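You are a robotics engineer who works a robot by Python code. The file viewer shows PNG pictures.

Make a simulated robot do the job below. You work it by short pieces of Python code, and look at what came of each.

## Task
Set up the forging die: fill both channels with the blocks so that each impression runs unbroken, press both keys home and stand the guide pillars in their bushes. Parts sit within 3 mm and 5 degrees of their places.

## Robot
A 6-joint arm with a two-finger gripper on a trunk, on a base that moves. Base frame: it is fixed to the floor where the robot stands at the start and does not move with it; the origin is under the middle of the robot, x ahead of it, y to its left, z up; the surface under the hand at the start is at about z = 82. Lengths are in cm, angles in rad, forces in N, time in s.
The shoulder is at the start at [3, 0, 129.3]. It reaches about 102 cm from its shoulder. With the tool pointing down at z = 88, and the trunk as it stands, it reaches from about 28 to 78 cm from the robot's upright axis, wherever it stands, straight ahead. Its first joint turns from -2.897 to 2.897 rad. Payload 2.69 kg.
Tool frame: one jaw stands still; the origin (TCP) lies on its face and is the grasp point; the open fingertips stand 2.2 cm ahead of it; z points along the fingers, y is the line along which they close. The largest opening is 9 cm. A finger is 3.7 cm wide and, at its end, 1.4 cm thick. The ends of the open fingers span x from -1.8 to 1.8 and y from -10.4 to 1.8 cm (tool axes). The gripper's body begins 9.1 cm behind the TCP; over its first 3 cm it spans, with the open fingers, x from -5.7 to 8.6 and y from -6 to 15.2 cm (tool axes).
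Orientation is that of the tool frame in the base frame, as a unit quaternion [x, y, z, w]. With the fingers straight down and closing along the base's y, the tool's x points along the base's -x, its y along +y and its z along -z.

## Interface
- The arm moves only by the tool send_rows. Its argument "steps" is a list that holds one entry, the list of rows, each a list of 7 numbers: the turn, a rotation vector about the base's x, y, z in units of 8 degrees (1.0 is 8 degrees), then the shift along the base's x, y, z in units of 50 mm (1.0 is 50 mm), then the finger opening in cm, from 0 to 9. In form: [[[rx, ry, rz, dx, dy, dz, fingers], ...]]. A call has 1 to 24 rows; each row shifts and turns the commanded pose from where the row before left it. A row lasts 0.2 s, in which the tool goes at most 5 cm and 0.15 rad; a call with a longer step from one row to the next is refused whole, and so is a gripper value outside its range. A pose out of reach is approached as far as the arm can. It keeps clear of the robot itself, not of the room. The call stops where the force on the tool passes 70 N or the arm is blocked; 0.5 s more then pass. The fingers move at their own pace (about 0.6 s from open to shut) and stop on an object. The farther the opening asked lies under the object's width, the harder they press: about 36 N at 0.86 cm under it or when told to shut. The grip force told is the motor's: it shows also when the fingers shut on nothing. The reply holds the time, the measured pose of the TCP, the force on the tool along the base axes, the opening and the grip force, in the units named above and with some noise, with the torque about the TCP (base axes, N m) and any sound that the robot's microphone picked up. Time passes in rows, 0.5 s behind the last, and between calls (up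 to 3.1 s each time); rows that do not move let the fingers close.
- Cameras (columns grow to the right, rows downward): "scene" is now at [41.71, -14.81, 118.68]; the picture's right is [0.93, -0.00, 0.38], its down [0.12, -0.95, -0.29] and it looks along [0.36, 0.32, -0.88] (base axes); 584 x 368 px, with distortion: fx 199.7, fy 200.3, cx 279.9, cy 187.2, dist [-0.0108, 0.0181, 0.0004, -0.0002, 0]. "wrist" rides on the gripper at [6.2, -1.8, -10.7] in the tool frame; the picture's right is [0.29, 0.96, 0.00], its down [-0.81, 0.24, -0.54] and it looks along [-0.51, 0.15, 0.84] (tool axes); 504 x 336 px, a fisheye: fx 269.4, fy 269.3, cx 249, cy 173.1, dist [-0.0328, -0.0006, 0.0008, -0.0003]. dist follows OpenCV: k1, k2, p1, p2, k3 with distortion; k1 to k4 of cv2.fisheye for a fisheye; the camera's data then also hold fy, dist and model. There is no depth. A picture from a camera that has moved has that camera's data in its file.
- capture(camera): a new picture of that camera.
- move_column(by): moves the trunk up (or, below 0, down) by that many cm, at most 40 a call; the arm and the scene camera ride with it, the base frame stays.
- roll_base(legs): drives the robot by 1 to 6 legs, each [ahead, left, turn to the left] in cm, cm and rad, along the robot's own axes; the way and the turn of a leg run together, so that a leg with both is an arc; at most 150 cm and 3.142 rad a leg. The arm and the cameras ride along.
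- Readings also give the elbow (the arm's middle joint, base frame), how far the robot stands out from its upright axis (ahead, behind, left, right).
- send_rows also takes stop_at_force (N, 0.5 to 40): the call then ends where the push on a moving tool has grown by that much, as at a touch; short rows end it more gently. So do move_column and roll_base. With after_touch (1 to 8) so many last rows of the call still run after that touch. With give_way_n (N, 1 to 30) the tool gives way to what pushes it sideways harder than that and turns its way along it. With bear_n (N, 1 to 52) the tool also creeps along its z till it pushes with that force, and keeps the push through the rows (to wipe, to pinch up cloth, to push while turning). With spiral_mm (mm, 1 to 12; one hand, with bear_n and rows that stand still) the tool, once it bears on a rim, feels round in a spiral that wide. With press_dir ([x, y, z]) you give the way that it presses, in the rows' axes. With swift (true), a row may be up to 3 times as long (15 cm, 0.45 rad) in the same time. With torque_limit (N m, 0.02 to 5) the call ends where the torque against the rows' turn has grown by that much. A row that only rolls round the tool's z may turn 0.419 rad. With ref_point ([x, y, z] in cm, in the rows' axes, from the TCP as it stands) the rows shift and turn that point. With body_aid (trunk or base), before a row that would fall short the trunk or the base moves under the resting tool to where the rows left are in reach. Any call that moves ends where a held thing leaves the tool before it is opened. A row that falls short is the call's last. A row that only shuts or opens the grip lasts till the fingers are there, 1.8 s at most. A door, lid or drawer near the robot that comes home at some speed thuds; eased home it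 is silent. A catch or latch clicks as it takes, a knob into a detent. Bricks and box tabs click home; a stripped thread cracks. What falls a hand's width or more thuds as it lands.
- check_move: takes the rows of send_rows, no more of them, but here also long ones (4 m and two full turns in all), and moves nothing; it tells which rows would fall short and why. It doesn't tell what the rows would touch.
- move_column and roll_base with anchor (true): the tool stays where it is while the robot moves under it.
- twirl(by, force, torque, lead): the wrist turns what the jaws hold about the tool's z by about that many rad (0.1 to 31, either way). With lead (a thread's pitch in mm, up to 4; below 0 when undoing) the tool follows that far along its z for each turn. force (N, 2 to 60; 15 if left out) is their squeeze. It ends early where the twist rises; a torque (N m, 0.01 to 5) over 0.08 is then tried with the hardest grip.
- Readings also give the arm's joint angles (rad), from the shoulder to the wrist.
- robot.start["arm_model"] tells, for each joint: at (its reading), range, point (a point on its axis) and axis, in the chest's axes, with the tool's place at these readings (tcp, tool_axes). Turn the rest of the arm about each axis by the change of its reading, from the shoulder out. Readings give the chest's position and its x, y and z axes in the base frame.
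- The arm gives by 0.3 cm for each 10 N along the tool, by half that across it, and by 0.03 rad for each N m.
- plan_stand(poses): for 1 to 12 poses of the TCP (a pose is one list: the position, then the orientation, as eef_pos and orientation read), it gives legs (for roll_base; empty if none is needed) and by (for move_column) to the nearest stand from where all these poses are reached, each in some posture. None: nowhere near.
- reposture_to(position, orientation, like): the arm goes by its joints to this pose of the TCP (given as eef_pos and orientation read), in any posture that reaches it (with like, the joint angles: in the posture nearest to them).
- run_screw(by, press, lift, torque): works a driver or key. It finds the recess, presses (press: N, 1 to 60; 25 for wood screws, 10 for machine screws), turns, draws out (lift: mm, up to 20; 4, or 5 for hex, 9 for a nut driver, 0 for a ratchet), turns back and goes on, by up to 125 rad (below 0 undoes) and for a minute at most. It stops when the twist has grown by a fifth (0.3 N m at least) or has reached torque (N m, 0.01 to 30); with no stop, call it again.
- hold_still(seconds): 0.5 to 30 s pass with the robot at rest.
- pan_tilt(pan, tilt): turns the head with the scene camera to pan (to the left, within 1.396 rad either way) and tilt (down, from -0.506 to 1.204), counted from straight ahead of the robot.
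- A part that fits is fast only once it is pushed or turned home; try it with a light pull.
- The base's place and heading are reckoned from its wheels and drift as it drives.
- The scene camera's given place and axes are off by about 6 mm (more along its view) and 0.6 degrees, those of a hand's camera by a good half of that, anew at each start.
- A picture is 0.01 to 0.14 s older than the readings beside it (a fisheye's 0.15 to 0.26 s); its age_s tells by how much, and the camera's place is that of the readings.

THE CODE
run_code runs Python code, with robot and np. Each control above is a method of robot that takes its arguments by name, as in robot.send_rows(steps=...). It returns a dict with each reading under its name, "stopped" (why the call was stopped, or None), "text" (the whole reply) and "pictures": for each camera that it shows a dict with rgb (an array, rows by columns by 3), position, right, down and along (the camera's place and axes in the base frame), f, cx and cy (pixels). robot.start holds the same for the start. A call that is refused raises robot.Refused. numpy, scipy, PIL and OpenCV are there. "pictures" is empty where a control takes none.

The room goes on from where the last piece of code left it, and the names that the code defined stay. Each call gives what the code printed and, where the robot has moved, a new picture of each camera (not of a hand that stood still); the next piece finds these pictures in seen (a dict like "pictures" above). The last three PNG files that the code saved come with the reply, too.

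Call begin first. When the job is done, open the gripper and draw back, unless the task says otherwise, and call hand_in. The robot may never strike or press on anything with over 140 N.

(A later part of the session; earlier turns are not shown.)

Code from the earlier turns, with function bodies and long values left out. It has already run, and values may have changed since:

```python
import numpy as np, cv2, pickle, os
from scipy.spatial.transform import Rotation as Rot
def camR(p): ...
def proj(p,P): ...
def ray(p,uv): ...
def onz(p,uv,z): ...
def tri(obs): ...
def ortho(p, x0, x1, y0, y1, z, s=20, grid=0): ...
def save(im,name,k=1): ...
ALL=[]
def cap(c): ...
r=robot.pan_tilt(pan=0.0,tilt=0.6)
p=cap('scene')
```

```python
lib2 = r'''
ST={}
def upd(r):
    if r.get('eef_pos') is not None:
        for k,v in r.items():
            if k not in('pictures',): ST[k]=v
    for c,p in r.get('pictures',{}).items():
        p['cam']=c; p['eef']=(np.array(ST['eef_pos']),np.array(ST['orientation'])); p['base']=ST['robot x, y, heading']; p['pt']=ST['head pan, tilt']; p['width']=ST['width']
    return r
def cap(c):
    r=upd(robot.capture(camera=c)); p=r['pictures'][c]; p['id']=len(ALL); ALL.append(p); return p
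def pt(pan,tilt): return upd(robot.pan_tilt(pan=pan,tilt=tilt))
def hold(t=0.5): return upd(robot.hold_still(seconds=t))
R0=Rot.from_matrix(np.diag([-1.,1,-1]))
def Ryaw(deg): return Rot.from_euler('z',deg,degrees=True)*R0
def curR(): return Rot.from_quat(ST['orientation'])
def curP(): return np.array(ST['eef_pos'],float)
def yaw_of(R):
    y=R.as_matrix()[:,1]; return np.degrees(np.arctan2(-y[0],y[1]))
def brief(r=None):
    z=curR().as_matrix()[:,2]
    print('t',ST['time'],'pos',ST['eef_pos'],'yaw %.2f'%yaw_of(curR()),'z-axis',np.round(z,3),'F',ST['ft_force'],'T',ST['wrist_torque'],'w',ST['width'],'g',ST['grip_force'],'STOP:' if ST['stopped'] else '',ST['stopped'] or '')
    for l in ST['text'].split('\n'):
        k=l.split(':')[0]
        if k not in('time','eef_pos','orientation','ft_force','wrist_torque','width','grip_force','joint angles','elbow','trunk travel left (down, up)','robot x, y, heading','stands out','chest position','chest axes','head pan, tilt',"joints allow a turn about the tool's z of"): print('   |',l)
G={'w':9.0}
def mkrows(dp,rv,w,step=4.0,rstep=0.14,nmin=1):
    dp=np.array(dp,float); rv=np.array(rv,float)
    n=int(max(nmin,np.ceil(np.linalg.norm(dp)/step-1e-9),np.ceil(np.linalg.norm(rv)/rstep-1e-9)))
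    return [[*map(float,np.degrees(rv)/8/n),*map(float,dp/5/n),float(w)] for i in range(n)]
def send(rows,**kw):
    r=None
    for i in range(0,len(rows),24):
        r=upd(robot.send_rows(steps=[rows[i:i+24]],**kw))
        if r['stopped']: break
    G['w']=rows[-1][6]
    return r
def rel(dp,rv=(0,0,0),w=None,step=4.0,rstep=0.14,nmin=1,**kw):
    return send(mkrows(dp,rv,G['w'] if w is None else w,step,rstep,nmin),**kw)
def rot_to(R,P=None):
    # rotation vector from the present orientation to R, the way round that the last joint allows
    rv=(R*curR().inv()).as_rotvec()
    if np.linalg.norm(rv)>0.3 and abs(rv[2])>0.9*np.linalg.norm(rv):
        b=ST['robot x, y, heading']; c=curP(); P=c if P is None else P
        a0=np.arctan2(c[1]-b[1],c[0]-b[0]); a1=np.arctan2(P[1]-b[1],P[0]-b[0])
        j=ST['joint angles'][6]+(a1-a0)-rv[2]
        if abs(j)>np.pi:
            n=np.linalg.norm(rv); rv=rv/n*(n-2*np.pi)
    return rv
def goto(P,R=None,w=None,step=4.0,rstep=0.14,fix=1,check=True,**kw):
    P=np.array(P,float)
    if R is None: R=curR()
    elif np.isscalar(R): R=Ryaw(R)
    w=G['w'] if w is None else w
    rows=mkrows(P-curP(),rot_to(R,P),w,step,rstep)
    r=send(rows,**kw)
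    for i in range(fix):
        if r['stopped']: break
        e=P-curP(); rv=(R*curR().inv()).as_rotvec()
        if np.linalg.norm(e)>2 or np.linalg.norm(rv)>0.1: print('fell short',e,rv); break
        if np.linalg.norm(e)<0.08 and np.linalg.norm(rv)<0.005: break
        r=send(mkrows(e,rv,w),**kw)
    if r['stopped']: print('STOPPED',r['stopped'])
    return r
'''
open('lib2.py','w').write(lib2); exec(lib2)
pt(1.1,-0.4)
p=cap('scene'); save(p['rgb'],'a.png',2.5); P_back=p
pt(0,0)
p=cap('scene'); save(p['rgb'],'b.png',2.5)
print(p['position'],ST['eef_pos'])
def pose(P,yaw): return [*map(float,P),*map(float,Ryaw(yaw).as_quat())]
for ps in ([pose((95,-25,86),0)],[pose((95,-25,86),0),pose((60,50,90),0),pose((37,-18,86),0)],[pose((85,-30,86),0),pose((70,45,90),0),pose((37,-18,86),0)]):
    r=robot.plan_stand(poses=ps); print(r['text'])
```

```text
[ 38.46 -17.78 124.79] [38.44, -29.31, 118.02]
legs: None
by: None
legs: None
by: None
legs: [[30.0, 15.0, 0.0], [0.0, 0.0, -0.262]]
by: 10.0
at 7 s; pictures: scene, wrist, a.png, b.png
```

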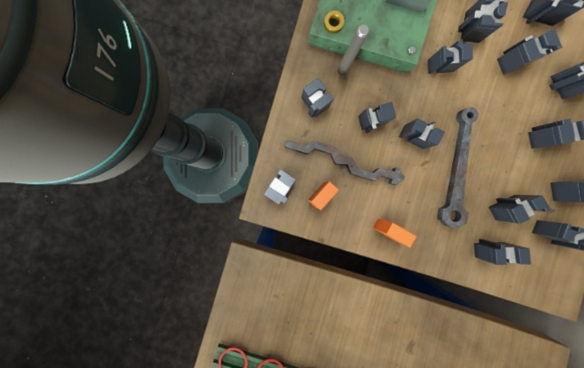

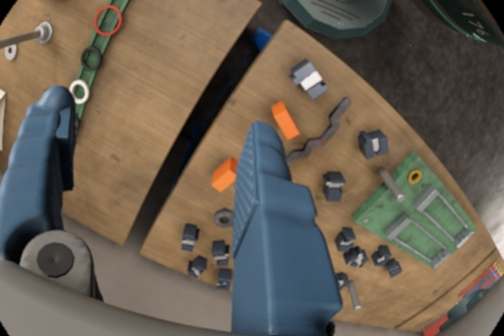

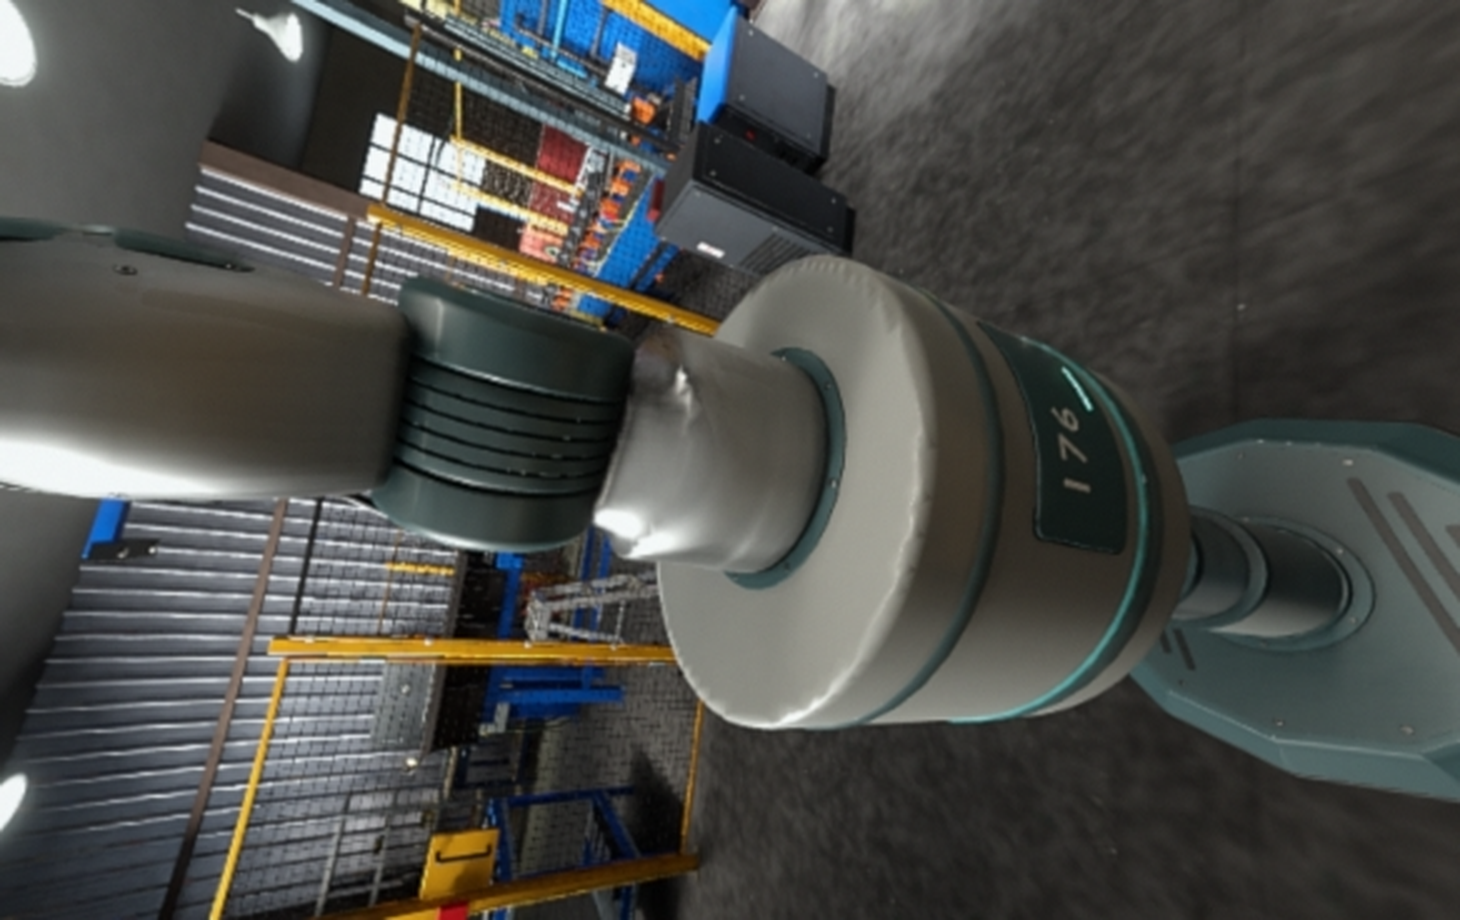

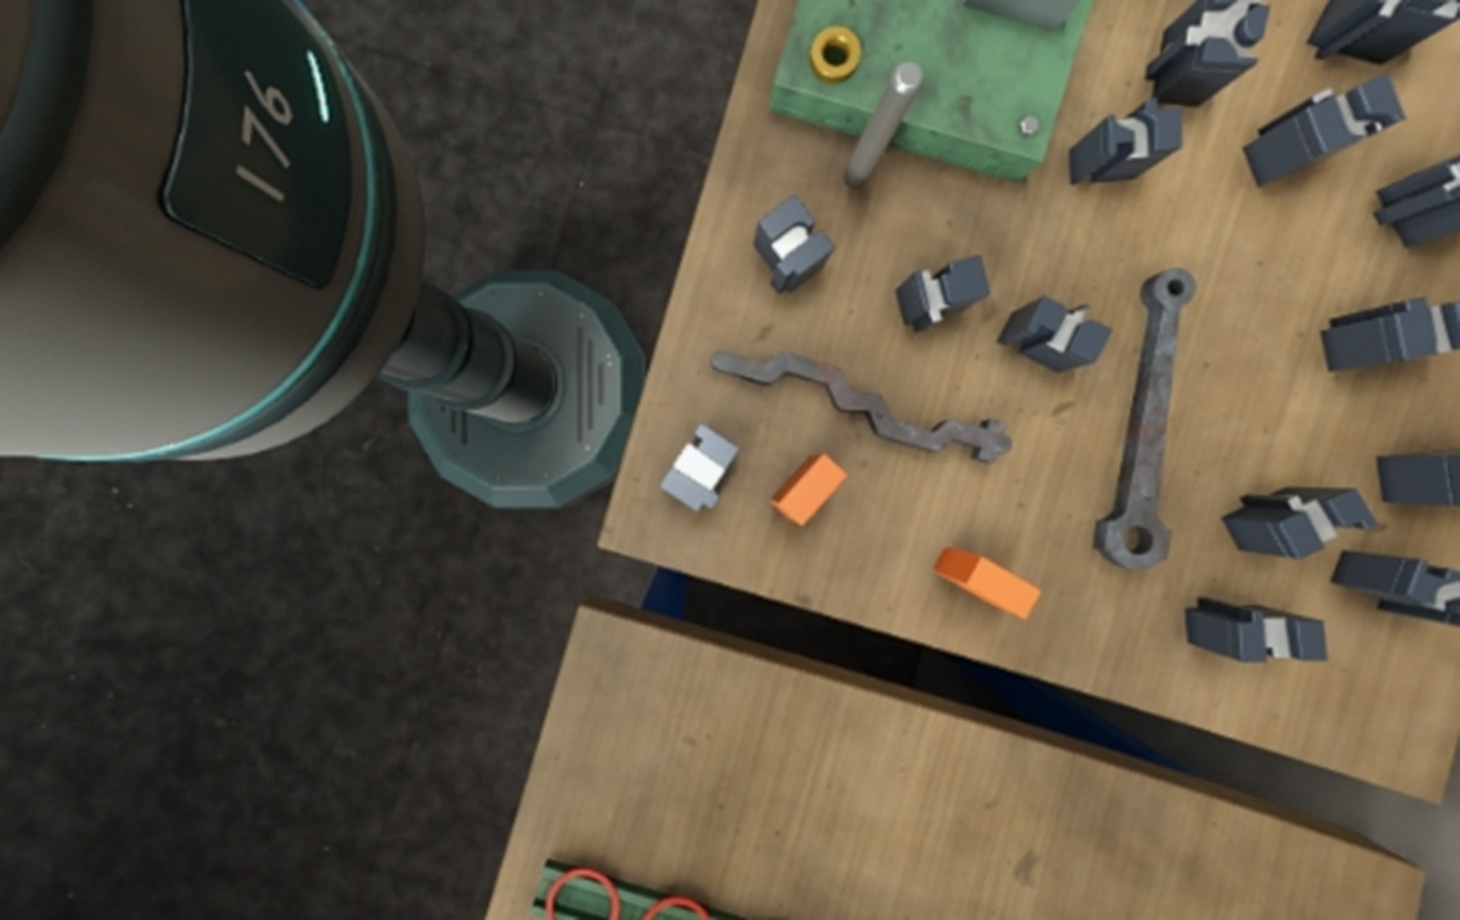

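```python
views=[]
for P,yw in (((50,-20,116),0),((55,0,116),0),((55,25,116),0),((68,5,116),-90),((66,-22,116),-90)):
    r=goto(P,yw,fix=0); hold(0.5); brief()
    views.append(cap('scene'))
    if r['stopped']: break
big=np.vstack([np.hstack([views[0]['rgb'],views[1]['rgb']]),np.hstack([views[2]['rgb'],views[3]['rgb']])])
save(big,'a.png',1.6); save(views[4]['rgb'],'b.png',2.5)
```

```text
t 9.6 pos [50.13, -19.93, 116.09] yaw -0.00 z-axis [ 0.002  0.    -1.   ] F [-1.1, -0.7, 0.4] T [0.01, 0.03, -0.01] w 9.0 g 0.0  
   | mean force: [0.1, 0.14, 0.29]
t 12.3 pos [54.85, 0.15, 115.96] yaw -0.00 z-axis [ 0.002 -0.002 -1.   ] F [-0.2, -0.5, -0.2] T [0.01, 0.01, 0.03] w 9.0 g 0.0  
   | mean force: [-0.51, -0.2, -0.1]
t 15.3 pos [55.02, 25.1, 116.12] yaw -0.00 z-axis [ 0.002 -0.002 -1.   ] F [-0.2, -0.9, 0.0] T [-0.04, 0.03, 0.02] w 9.0 g 0.0  
   | mean force: [0.07, 0.21, 0.23]
t 18.9 pos [68.07, 4.77, 115.86] yaw -90.00 z-axis [ 0.     0.006 -1.   ] F [0.9, 0.3, -0.1] T [0.0, -0.04, 0.01] w 9.0 g 0.1  
   | mean force: [0.06, -0.42, 0.03]
t 21.9 pos [66.01, -22.0, 116.05] yaw -90.08 z-axis [ 0.  0. -1.] F [-0.1, -0.3, 0.0] T [-0.01, -0.03, 0.0] w 9.0 g 0.0  
   | mean force: [0.01, -0.13, 0.21]
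at 22 s; pictures: scene, wrist, a.png, b.png
```

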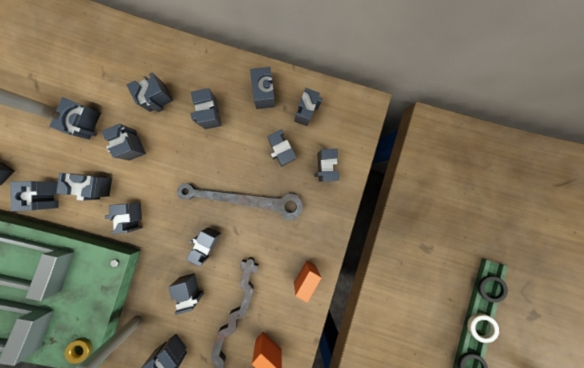

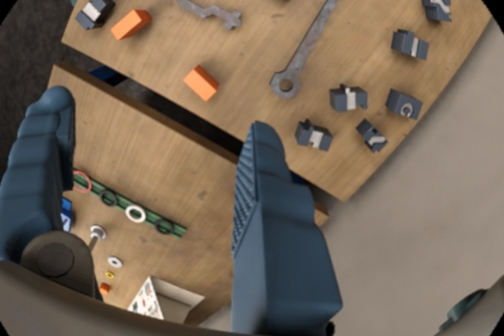

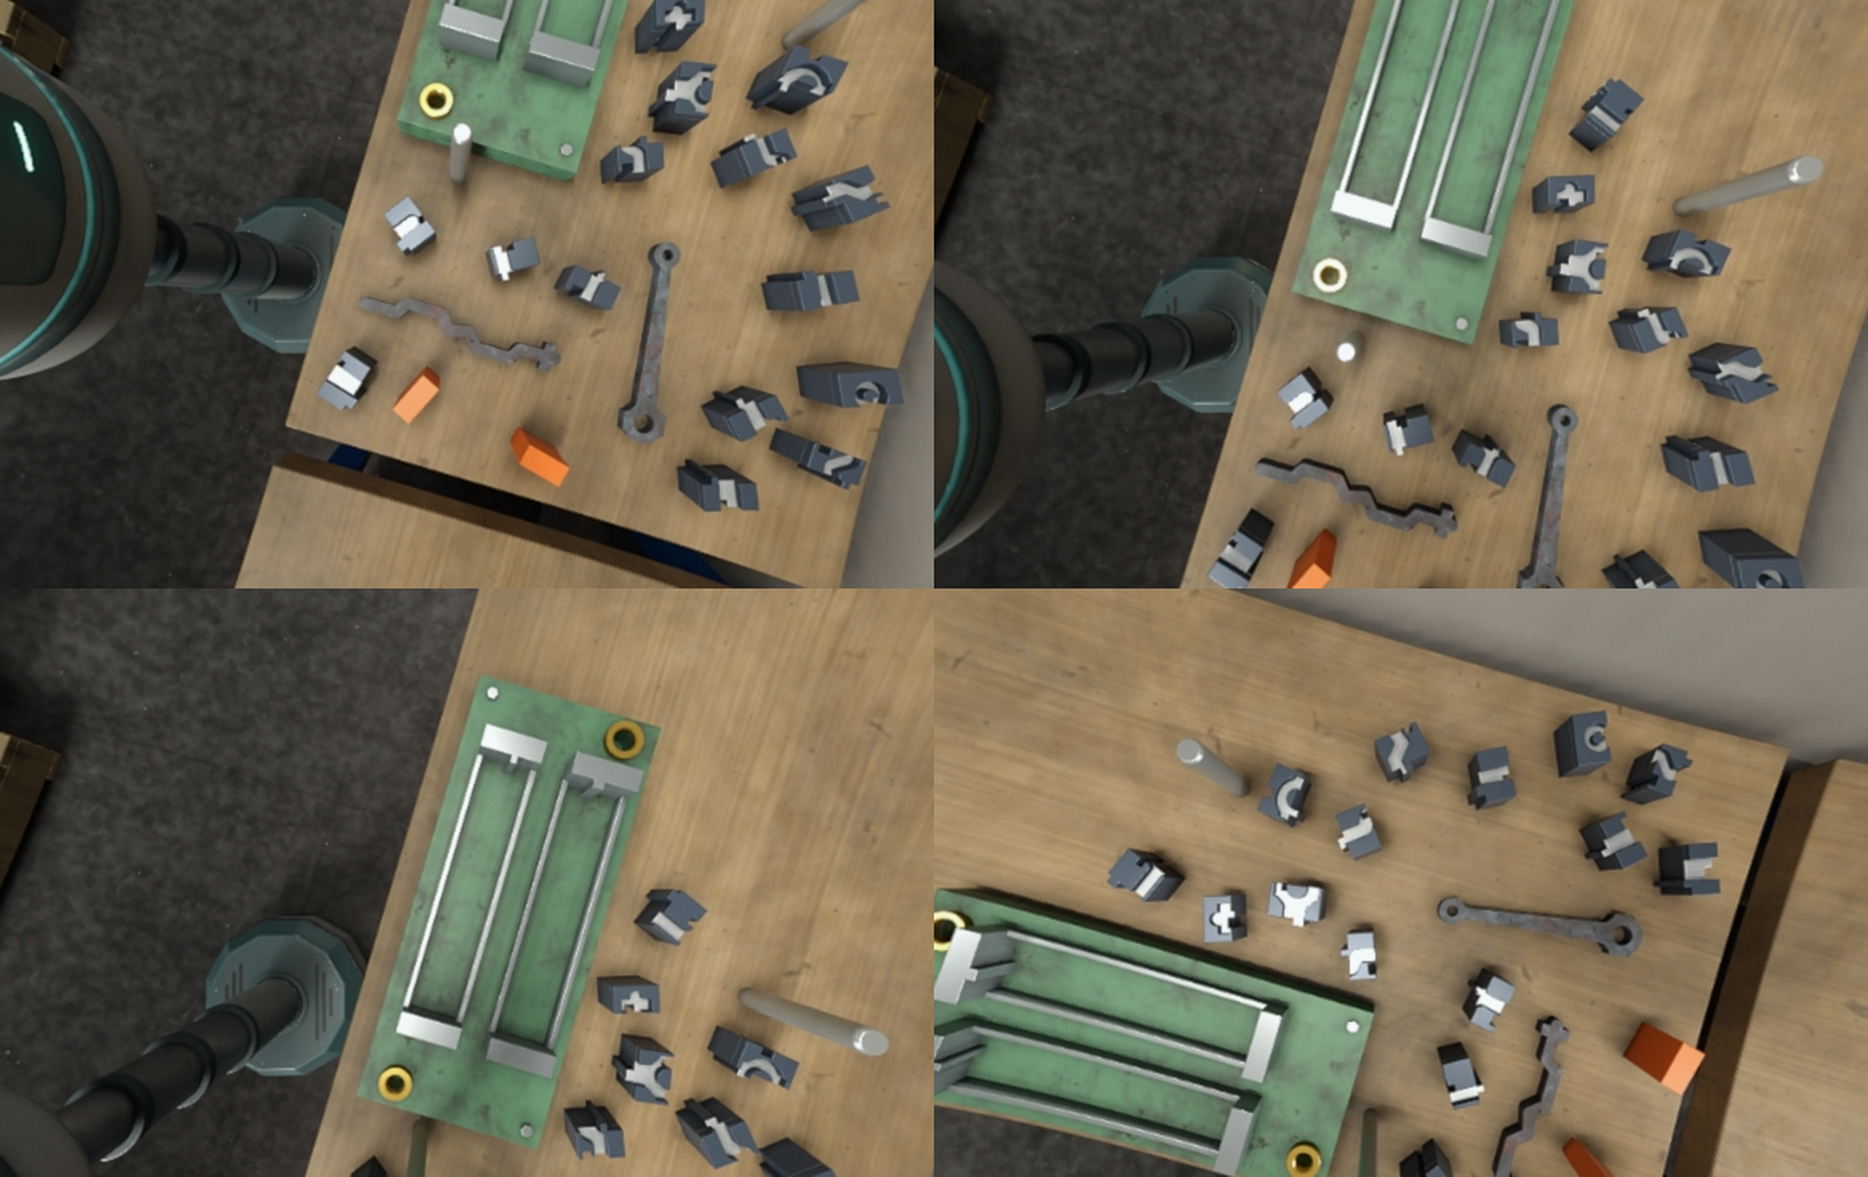

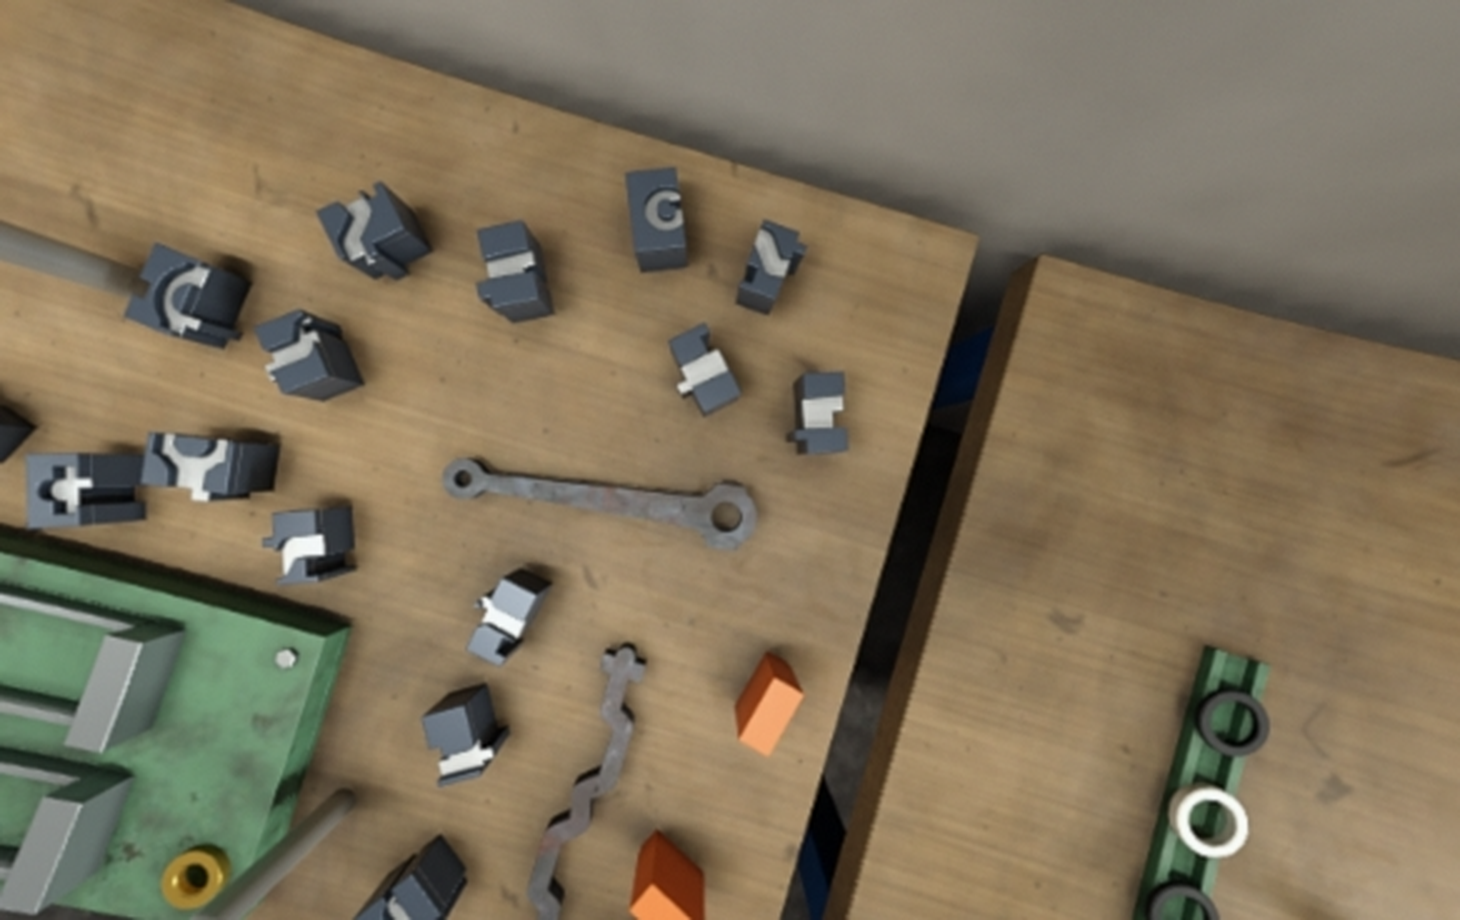

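```python
sift=cv2.SIFT_create(contrastThreshold=0.008)
def feats(p):
    if 'kp' not in p:
        g=cv2.cvtColor(p['rgb'],cv2.COLOR_RGB2GRAY)
        kp,de=sift.detectAndCompute(g,None); p['kp']=np.array([k.pt for k in kp])-0.25; p['de']=de
    return p['kp'],p['de']
def match(p,q,ratio=0.75):
    k1,d1=feats(p);k2,d2=feats(q)
    m=cv2.BFMatcher().knnMatch(d1,d2,k=2)
    return [(a.queryIdx,a.trainIdx) for a,b in m if a.distance<ratio*b.distance]
for i,j in ((0,1),(1,2),(1,3),(3,4),(0,4)):
    p,q=views[i],views[j]; Z=[];E=[]
    for a,b in match(p,q):
        X,e=tri([(p,p['kp'][a]),(q,q['kp'][b])])
        if max(e)<4 and 65<X[2]<100: Z.append(X); E.append(max(e))
    Z=np.array(Z); h,b=np.histogram(Z[:,2],np.arange(70,90,0.5))
    print(i,j,len(Z),np.median(E),[(b[k],h[k]) for k in range(len(h)) if h[k]>2])
```

```text
0 1 167 0.2999913740357141 [(np.float64(82.0), np.int64(42)), (np.float64(82.5), np.int64(68)), (np.float64(83.5), np.int64(3)), (np.float64(84.0), np.int64(8)), (np.float64(85.0), np.int64(5)), (np.float64(85.5), np.int64(22)), (np.float64(87.5), np.int64(3)), (np.float64(88.0), np.int64(4))]
1 2 148 0.5161069231989039 [(np.float64(82.0), np.int64(70)), (np.float64(82.5), np.int64(53)), (np.float64(83.0), np.int64(5)), (np.float64(85.5), np.int64(10))]
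1 3 168 0.7763799917606768 [(np.float64(81.5), np.int64(5)), (np.float64(82.0), np.int64(101)), (np.float64(82.5), np.int64(23)), (np.float64(83.5), np.int64(3)), (np.float64(85.5), np.int64(25)), (np.float64(86.0), np.int64(7))]
3 4 174 0.21435776852986804 [(np.float64(82.0), np.int64(21)), (np.float64(82.5), np.int64(105)), (np.float64(83.0), np.int64(5)), (np.float64(83.5), np.int64(5)), (np.float64(85.5), np.int64(22)), (np.float64(86.0), np.int64(3)), (np.float64(87.5), np.int64(3))]
0 4 124 0.7893865977458556 [(np.float64(81.5), np.int64(3)), (np.float64(82.0), np.int64(66)), (np.float64(82.5), np.int64(17)), (np.float64(85.5), np.int64(29)), (np.float64(86.0), np.int64(4))]
at 22 s; pictures: none, as the robot has not moved
```

```python
save(ortho(views[3],40,105,-38,62,87.3,16,5),'a.png')
save(ortho(views[4],40,105,-38,62,87.3,16,5),'b.png')
save(ortho(views[2],35,100,-10,75,85.5,16,5),'c.png')
```

```text
at 22 s; pictures: a.png, b.png, c.png
```

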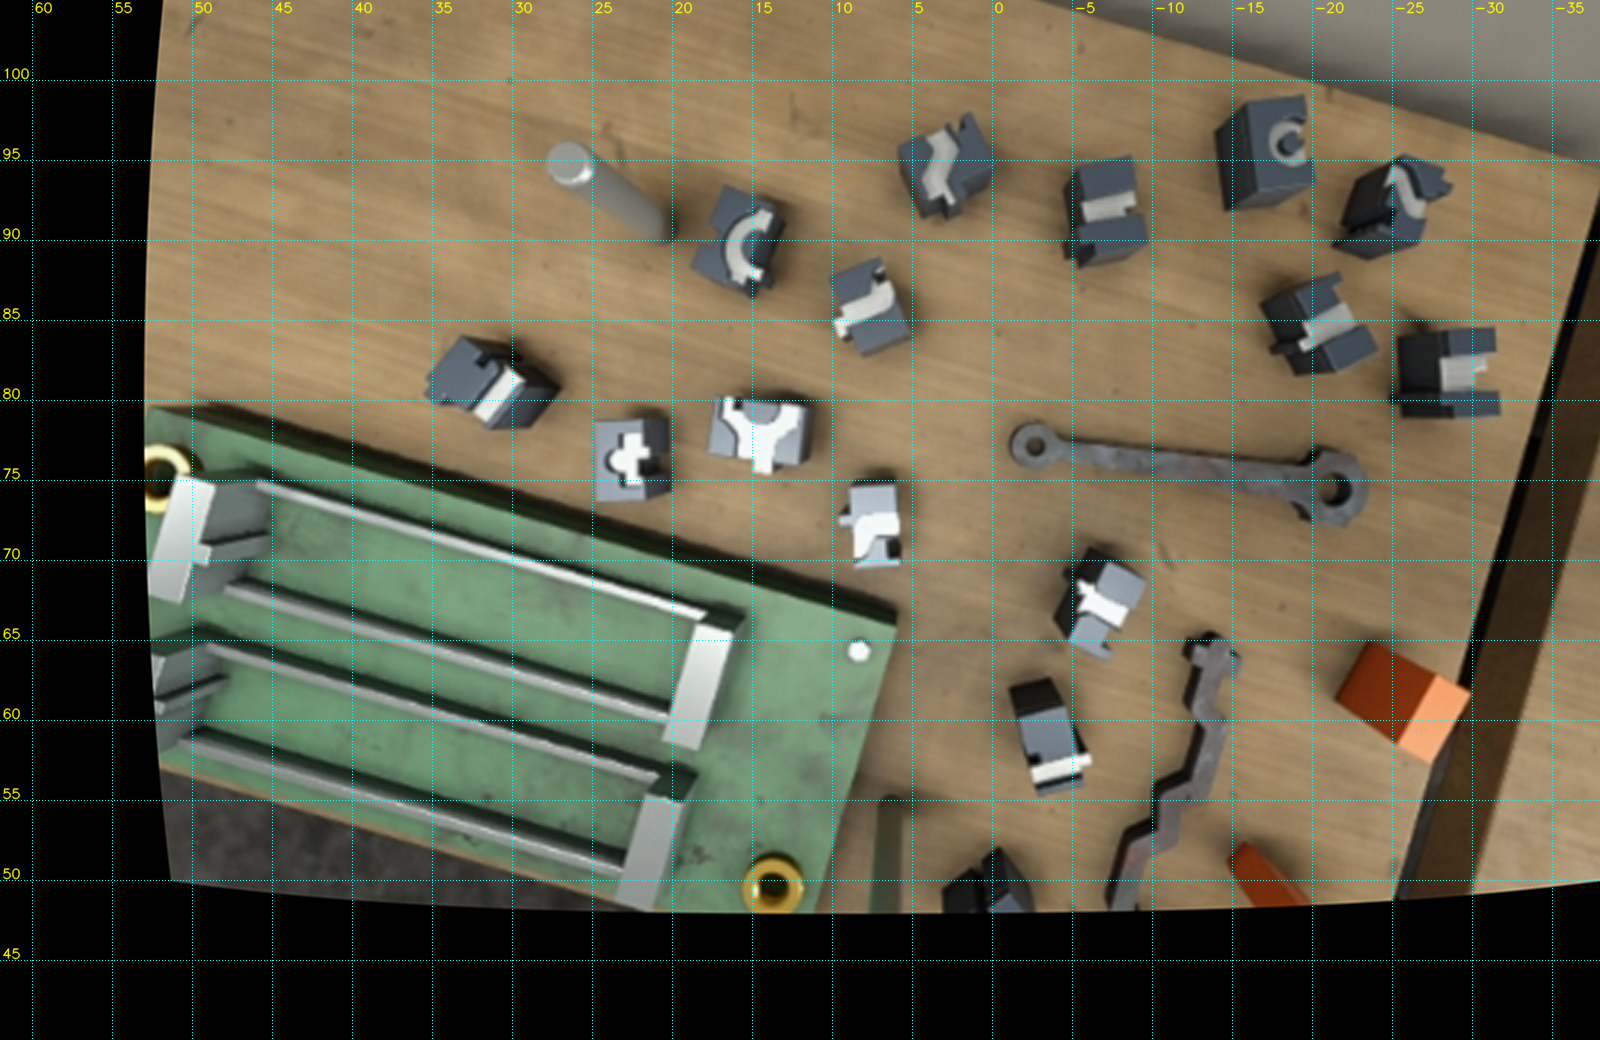

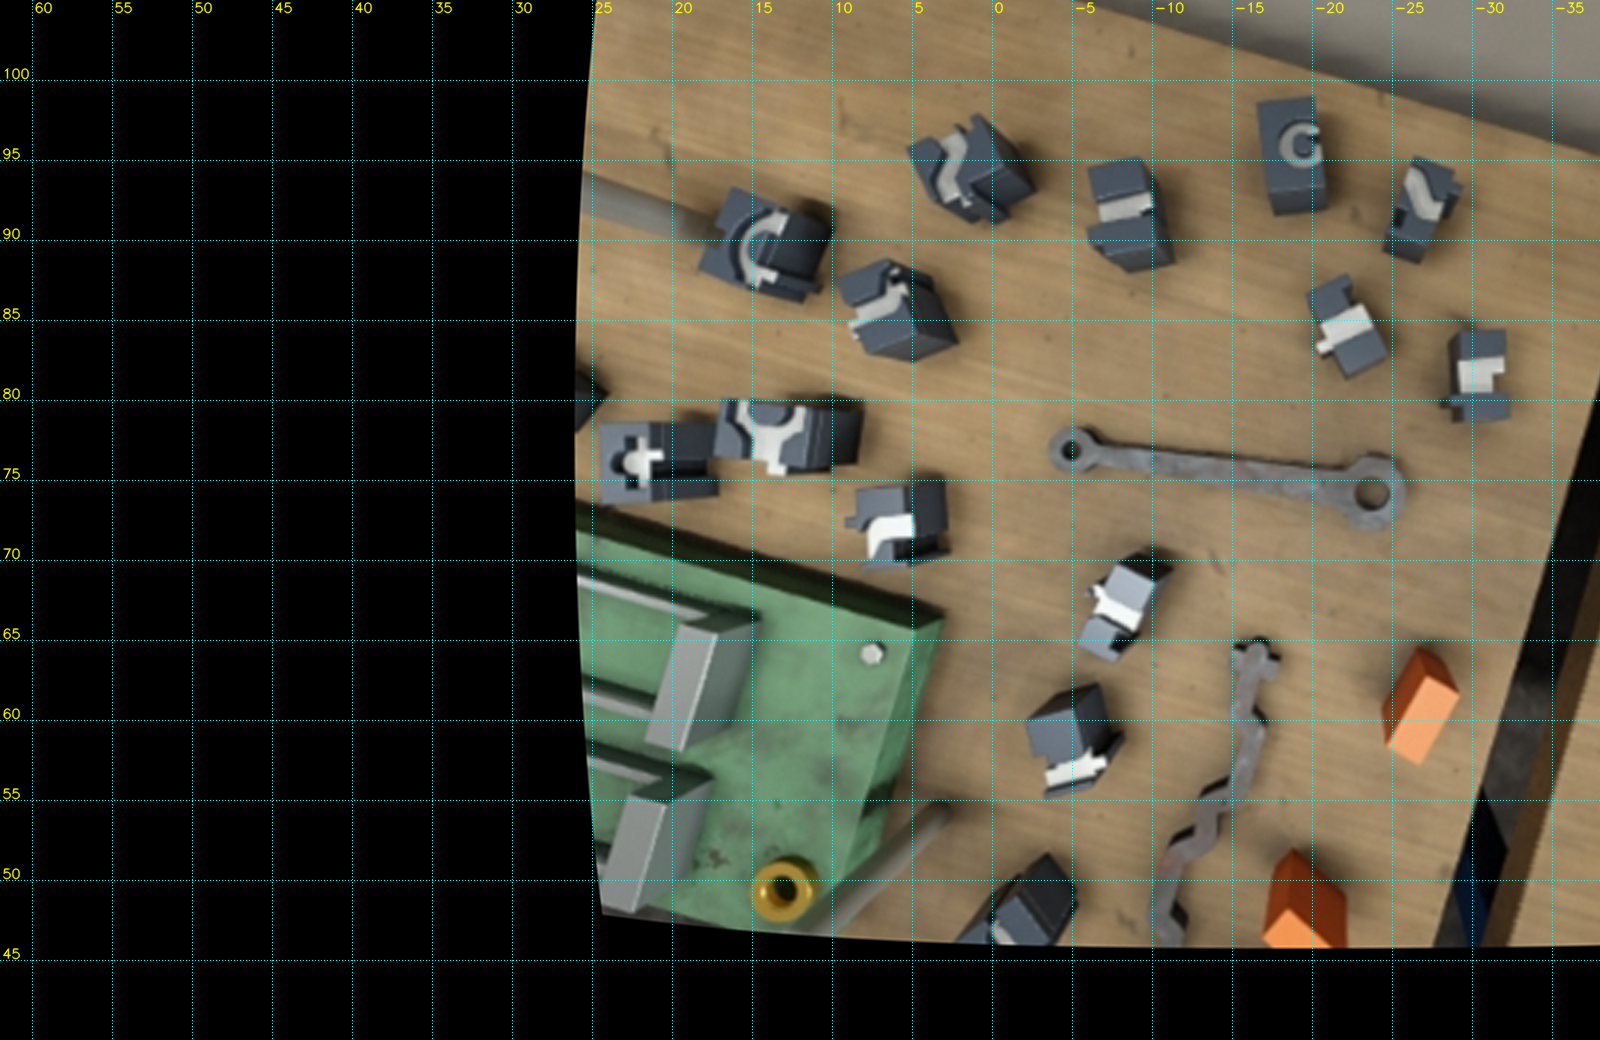

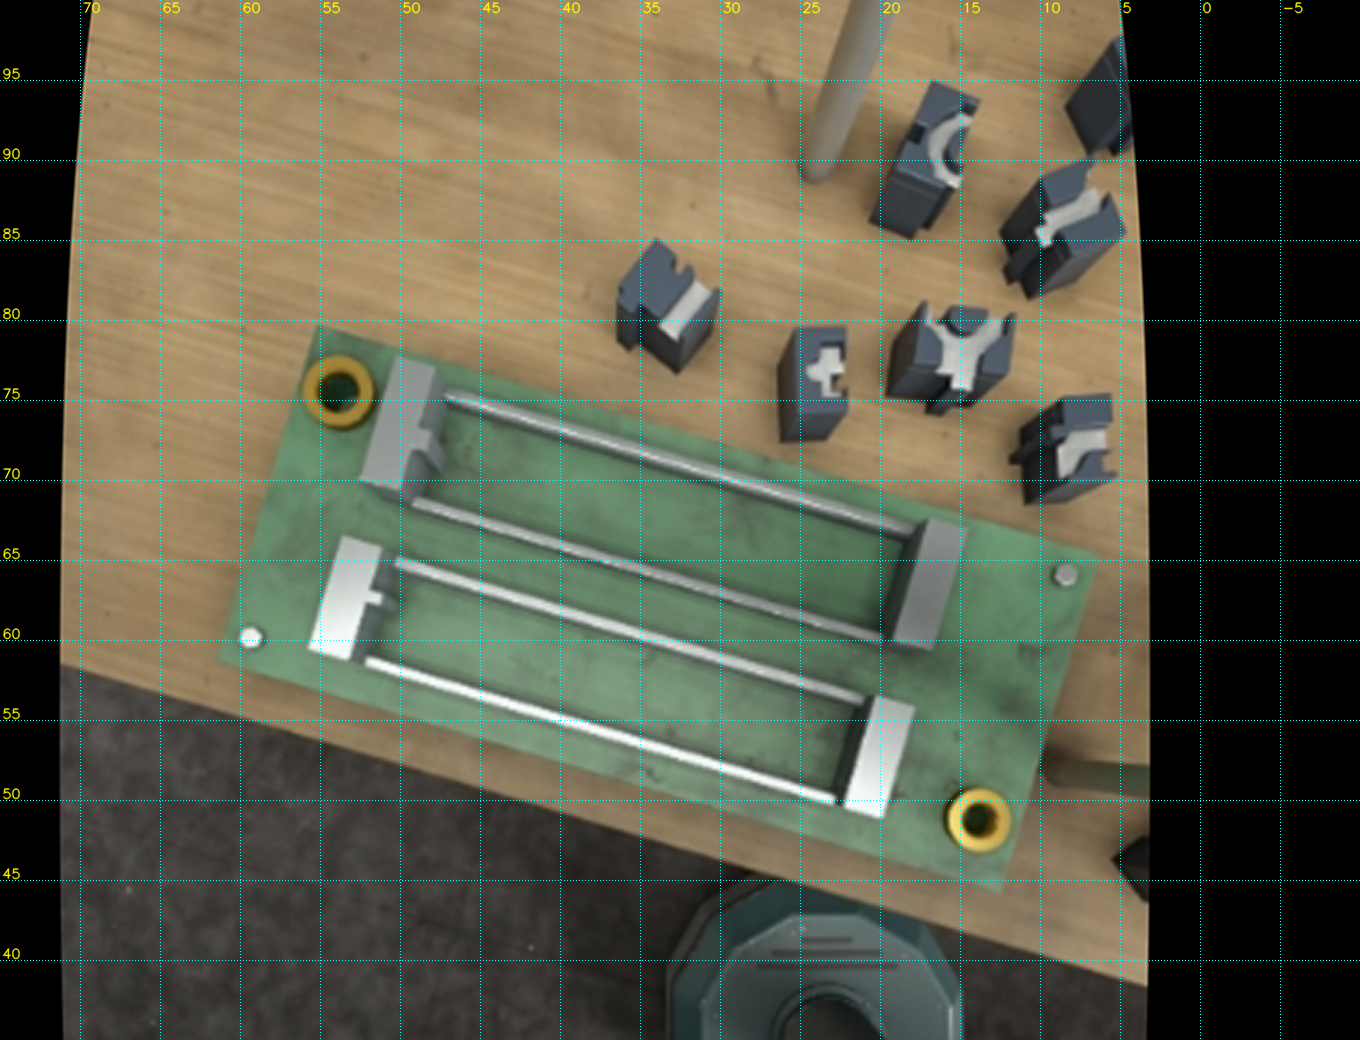

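```python
for uv in ((830,257),(660,560),(780,727),(925,480),(690,690),(750,290)):
    print(np.round(onz(P_back,np.array(uv)/2.5,112),1))
for name,ps in (('M',[pose((96,-19,87),-90)]),('M2',[pose((96,-19,87),0)]),('N',[pose((93,-27,87),0)]),('K',[pose((94,3,87),0)]),('J',[pose((90,16,87),0)]),
   ('all',[pose((96,-19,87),-90),pose((93,-27,87),-90),pose((90,16,87),0),pose((62,50,92),0)]),
   ('all2',[pose((96,-19,87),-90),pose((93,-27,87),-90),pose((90,22,95),0),pose((62,50,92),0),pose((75,53,105),0),pose((50,13,95),0)]),):
    r=robot.plan_stand(poses=ps); print(name,r['text'].replace('\n','; '))
```

```text
[ 13.2  11.2 112. ]
[-14.4  -3.4 112. ]
[  4.7 -16.8 112. ]
[ 17.2  -5.9 112. ]
[ -7.3 -15.1 112. ]
[  3.7  16.2 112. ]
M legs: None; by: None
M2 legs: None; by: None
N legs: None; by: None
K legs: [[37.5, 30.0, 0.0]]; by: 10.0
J legs: [[30.0, 15.0, 0.0]]; by: 10.0
all legs: None; by: None
all2 legs: None; by: None
at 22 s; pictures: scene, wrist
```

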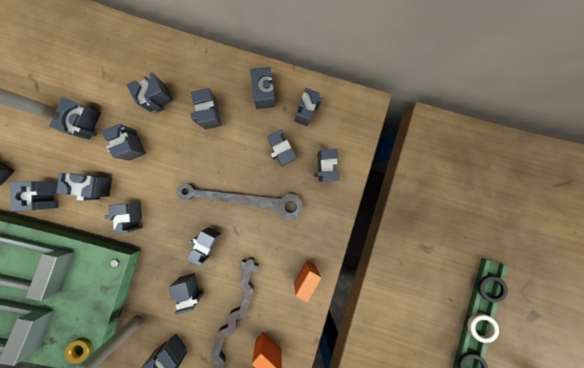

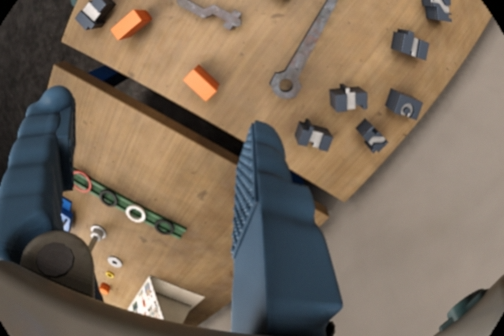

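```python
goto((55,20,116),0,fix=0)
goto((25,50,116),63,fix=0)
goto((25,50,92),63,fix=0); brief()
pt(1.39,0.0); side1=cap('scene')
pt(1.2,0.5); side2=cap('scene')
save(np.rot90(side1['rgb'],-1),'a.png',2.2);save(np.rot90(side2['rgb'],-1),'b.png',2.2)
print(side1['position'],side1['along'],side1['right'])
```

```text
t 29.8 pos [24.85, 49.98, 91.99] yaw 63.09 z-axis [-0.007 -0.004 -1.   ] F [-0.1, -0.2, 0.6] T [0.0, -0.01, 0.01] w 9.0 g 0.0  
[ 10.3   46.8  106.81] [-0.4447 -0.8781 -0.1765] [ 0.0745  0.1601 -0.9843]
at 33 s; pictures: scene, wrist, a.png, b.png
```

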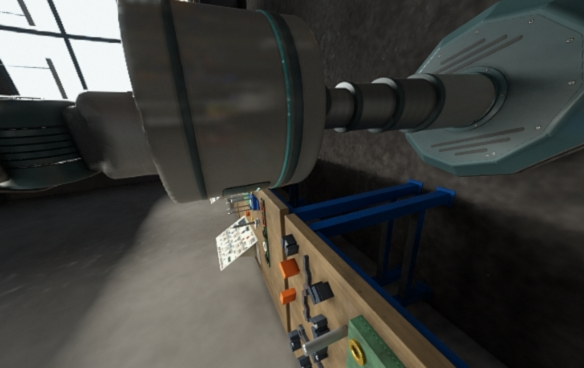

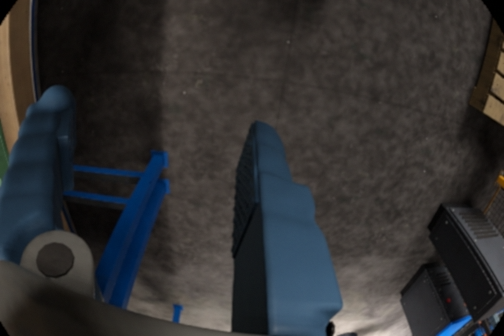

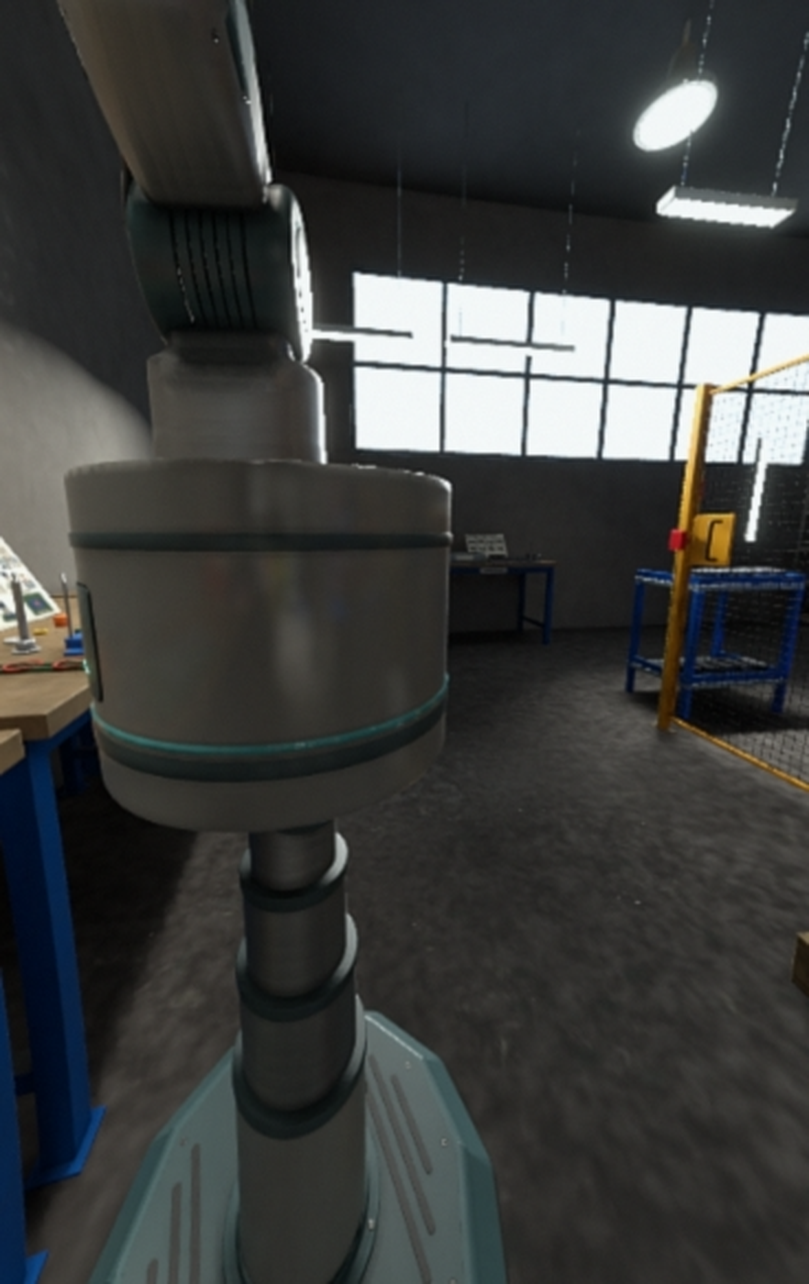

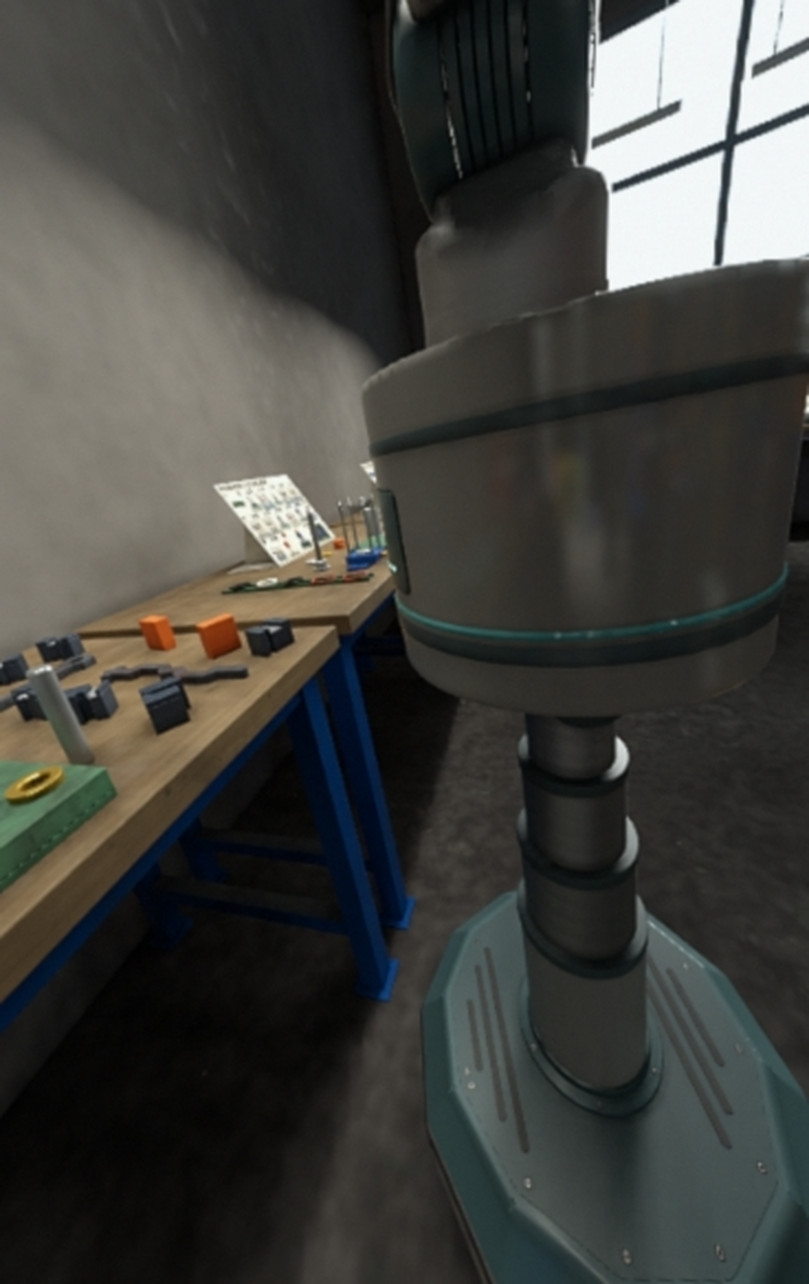

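```python
def unrot(u,v,k=2.2): return np.array([v/k, 368-1-u/k])
def tangent(p,uv,c=(0,0)):
    r=ray(p,uv); o=p['position']; d=r[:2]/np.linalg.norm(r[:2]); t=(np.array(c)-o[:2])@d
    X=o+r*t/np.linalg.norm(r[:2]); return np.round(X,1), round(float(np.linalg.norm(X[:2]-c)),1)
for uv in ((66,478),(452,487),(103,785),(443,750),(237,970),(357,945),(240,870),(348,855)):
    print(uv,tangent(side1,unrot(*uv)))
for uv in ((363,388),(408,660),(776,640)):
    print(uv,tangent(side2,unrot(*uv)))
for uv in ((358,995),(390,1000),(398,960),(412,928)):
    print('leg',onz(side2,unrot(*uv),0).round(1))
print(onz(side2,unrot(335,628),82).round(1), onz(side2,unrot(0,935),82).round(1))
```

```text
(66, 478) (array([ 17.2,   2.7, 111.2]), 17.4)
(452, 487) (array([-14.5,   9.7, 111.6]), 17.5)
(103, 785) (array([17.3,  2.7, 84.7]), 17.5)
(443, 750) (array([-14.4,   9.6,  84.1]), 17.3)
(237, 970) (array([ 6.9, -0.5, 56.4]), 7.0)
(357, 945) (array([-6.9,  2.7, 56.2]), 7.4)
(240, 870) (array([ 6. , -0.5, 69.3]), 6.0)
(348, 855) (array([-6. ,  2.2, 68.9]), 6.4)
(363, 388) (array([ 16.7,   0.7, 112.1]), 16.8)
(408, 660) (array([17. ,  0.8, 84.9]), 17.0)
(776, 640) (array([-13.5,  11.4,  86.5]), 17.7)
leg [ 40.9 -18.3   0. ]
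leg [ 33.9 -16.7   0. ]
leg [ 32.2 -24.3   0. ]
leg [ 28.7 -31.1   0. ]
[ 28.9 -22.2  82. ] [43.4 25.4 82. ]
at 33 s; pictures: none, as the robot has not moved
```

```python
pt(0,0)
goto((25,50,116),63,fix=0)
goto((45,5,116),0,fix=0); brief()
p=cap('scene')
im=ortho(p,20,70,-30,45,82.3,16,5); save(im,'a.png')
```

```text
t 40.1 pos [44.85, 5.25, 116.15] yaw -0.00 z-axis [ 0.002  0.    -1.   ] F [0.1, -0.1, -0.2] T [0.03, 0.01, 0.01] w 9.0 g 0.0
at 40 s; pictures: scene, wrist, a.png
```

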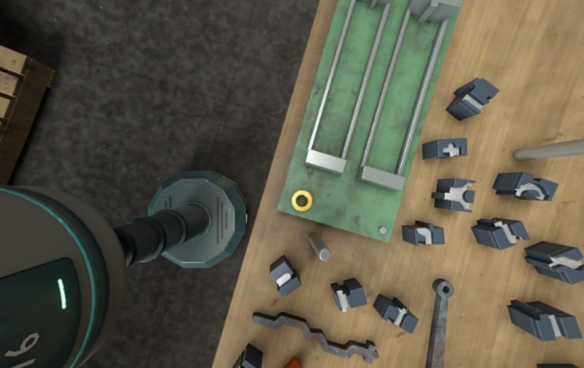

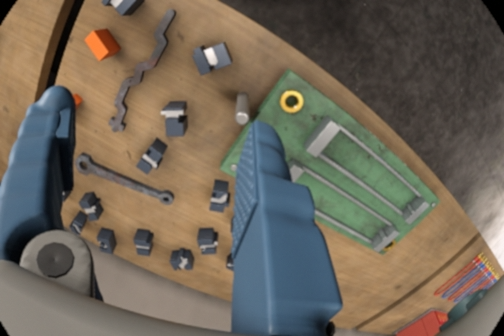

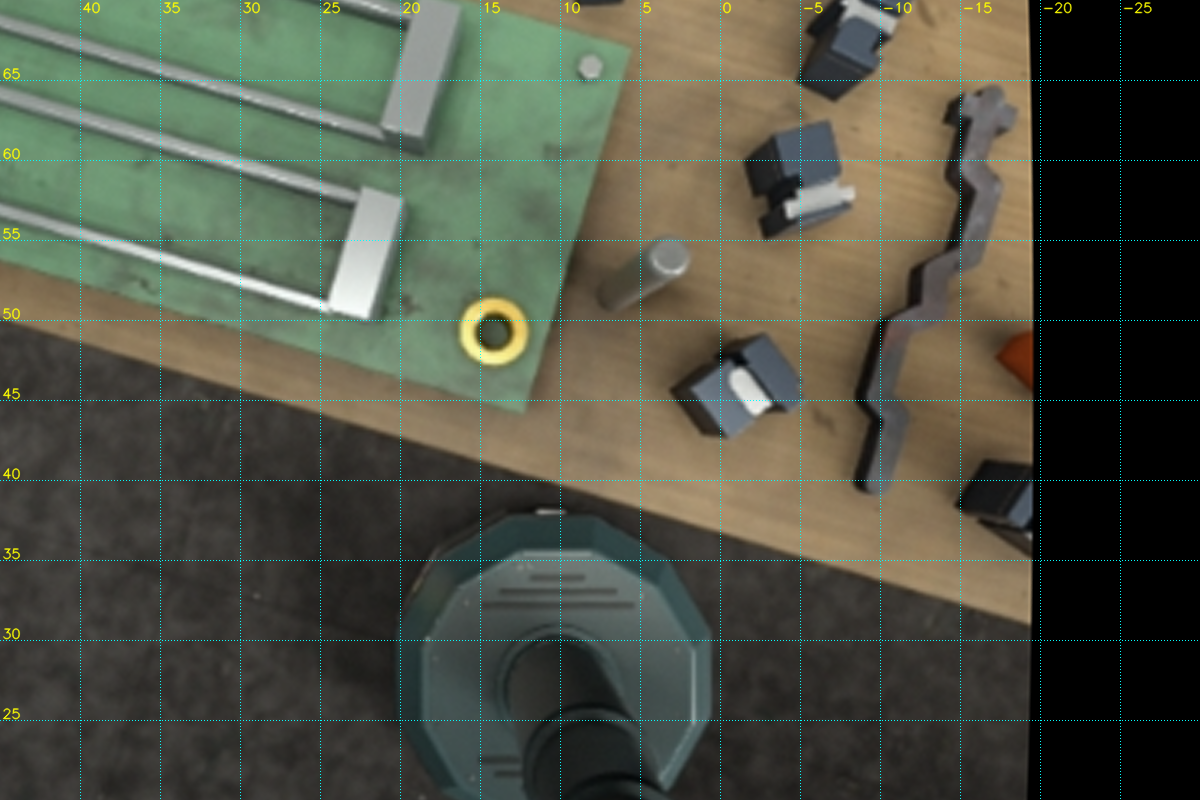

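```python
r=upd(robot.roll_base(legs=[[10,10,0],[7.3,0,0]])); print(r['text'])
goto((45,0,116),0,fix=0); hold(1); brief()
p=cap('scene')
im=ortho(p,20,70,-30,45,82.3,16,5); save(im,'a.png')
```

```text
time: 42.4
eef_pos: [62.37, 15.46, 116.07]
orientation: [0.0, 1.0, 0.0, 0.0]
ft_force: [0.5, -0.2, 0.6]
wrist_torque: [0.0, 0.01, 0.01]
width: 9.0
grip_force: 0.2
joint angles: [-0.124, 0.293, 0.0, 2.175, 0.0, 0.67, 0.126]
elbow: [35.6, 12.03, 166.62]
trunk travel left (down, up): [-36.1, 17.9]
robot x, y, heading: [17.05, 10.09, -0.002]
stands out: [50.5, 27.0, 27.0, 27.0]
chest position: [17.56, 10.29, 129.21]
chest axes: [[1.0, -0.0004, -0.0032], [0.0004, 1.0, -0.0003], [0.0032, 0.0003, 1.0]]
head pan, tilt: [0.002, -0.002]
t 45.2 pos [46.94, 1.51, 116.33] yaw -0.00 z-axis [ 0.002  0.    -1.   ] F [-0.1, 0.7, 0.0] T [0.0, 0.03, -0.03] w 9.0 g 0.1  
   | mean force: [-0.07, -0.01, -0.08]
at 45 s; pictures: scene, wrist, a.png
```

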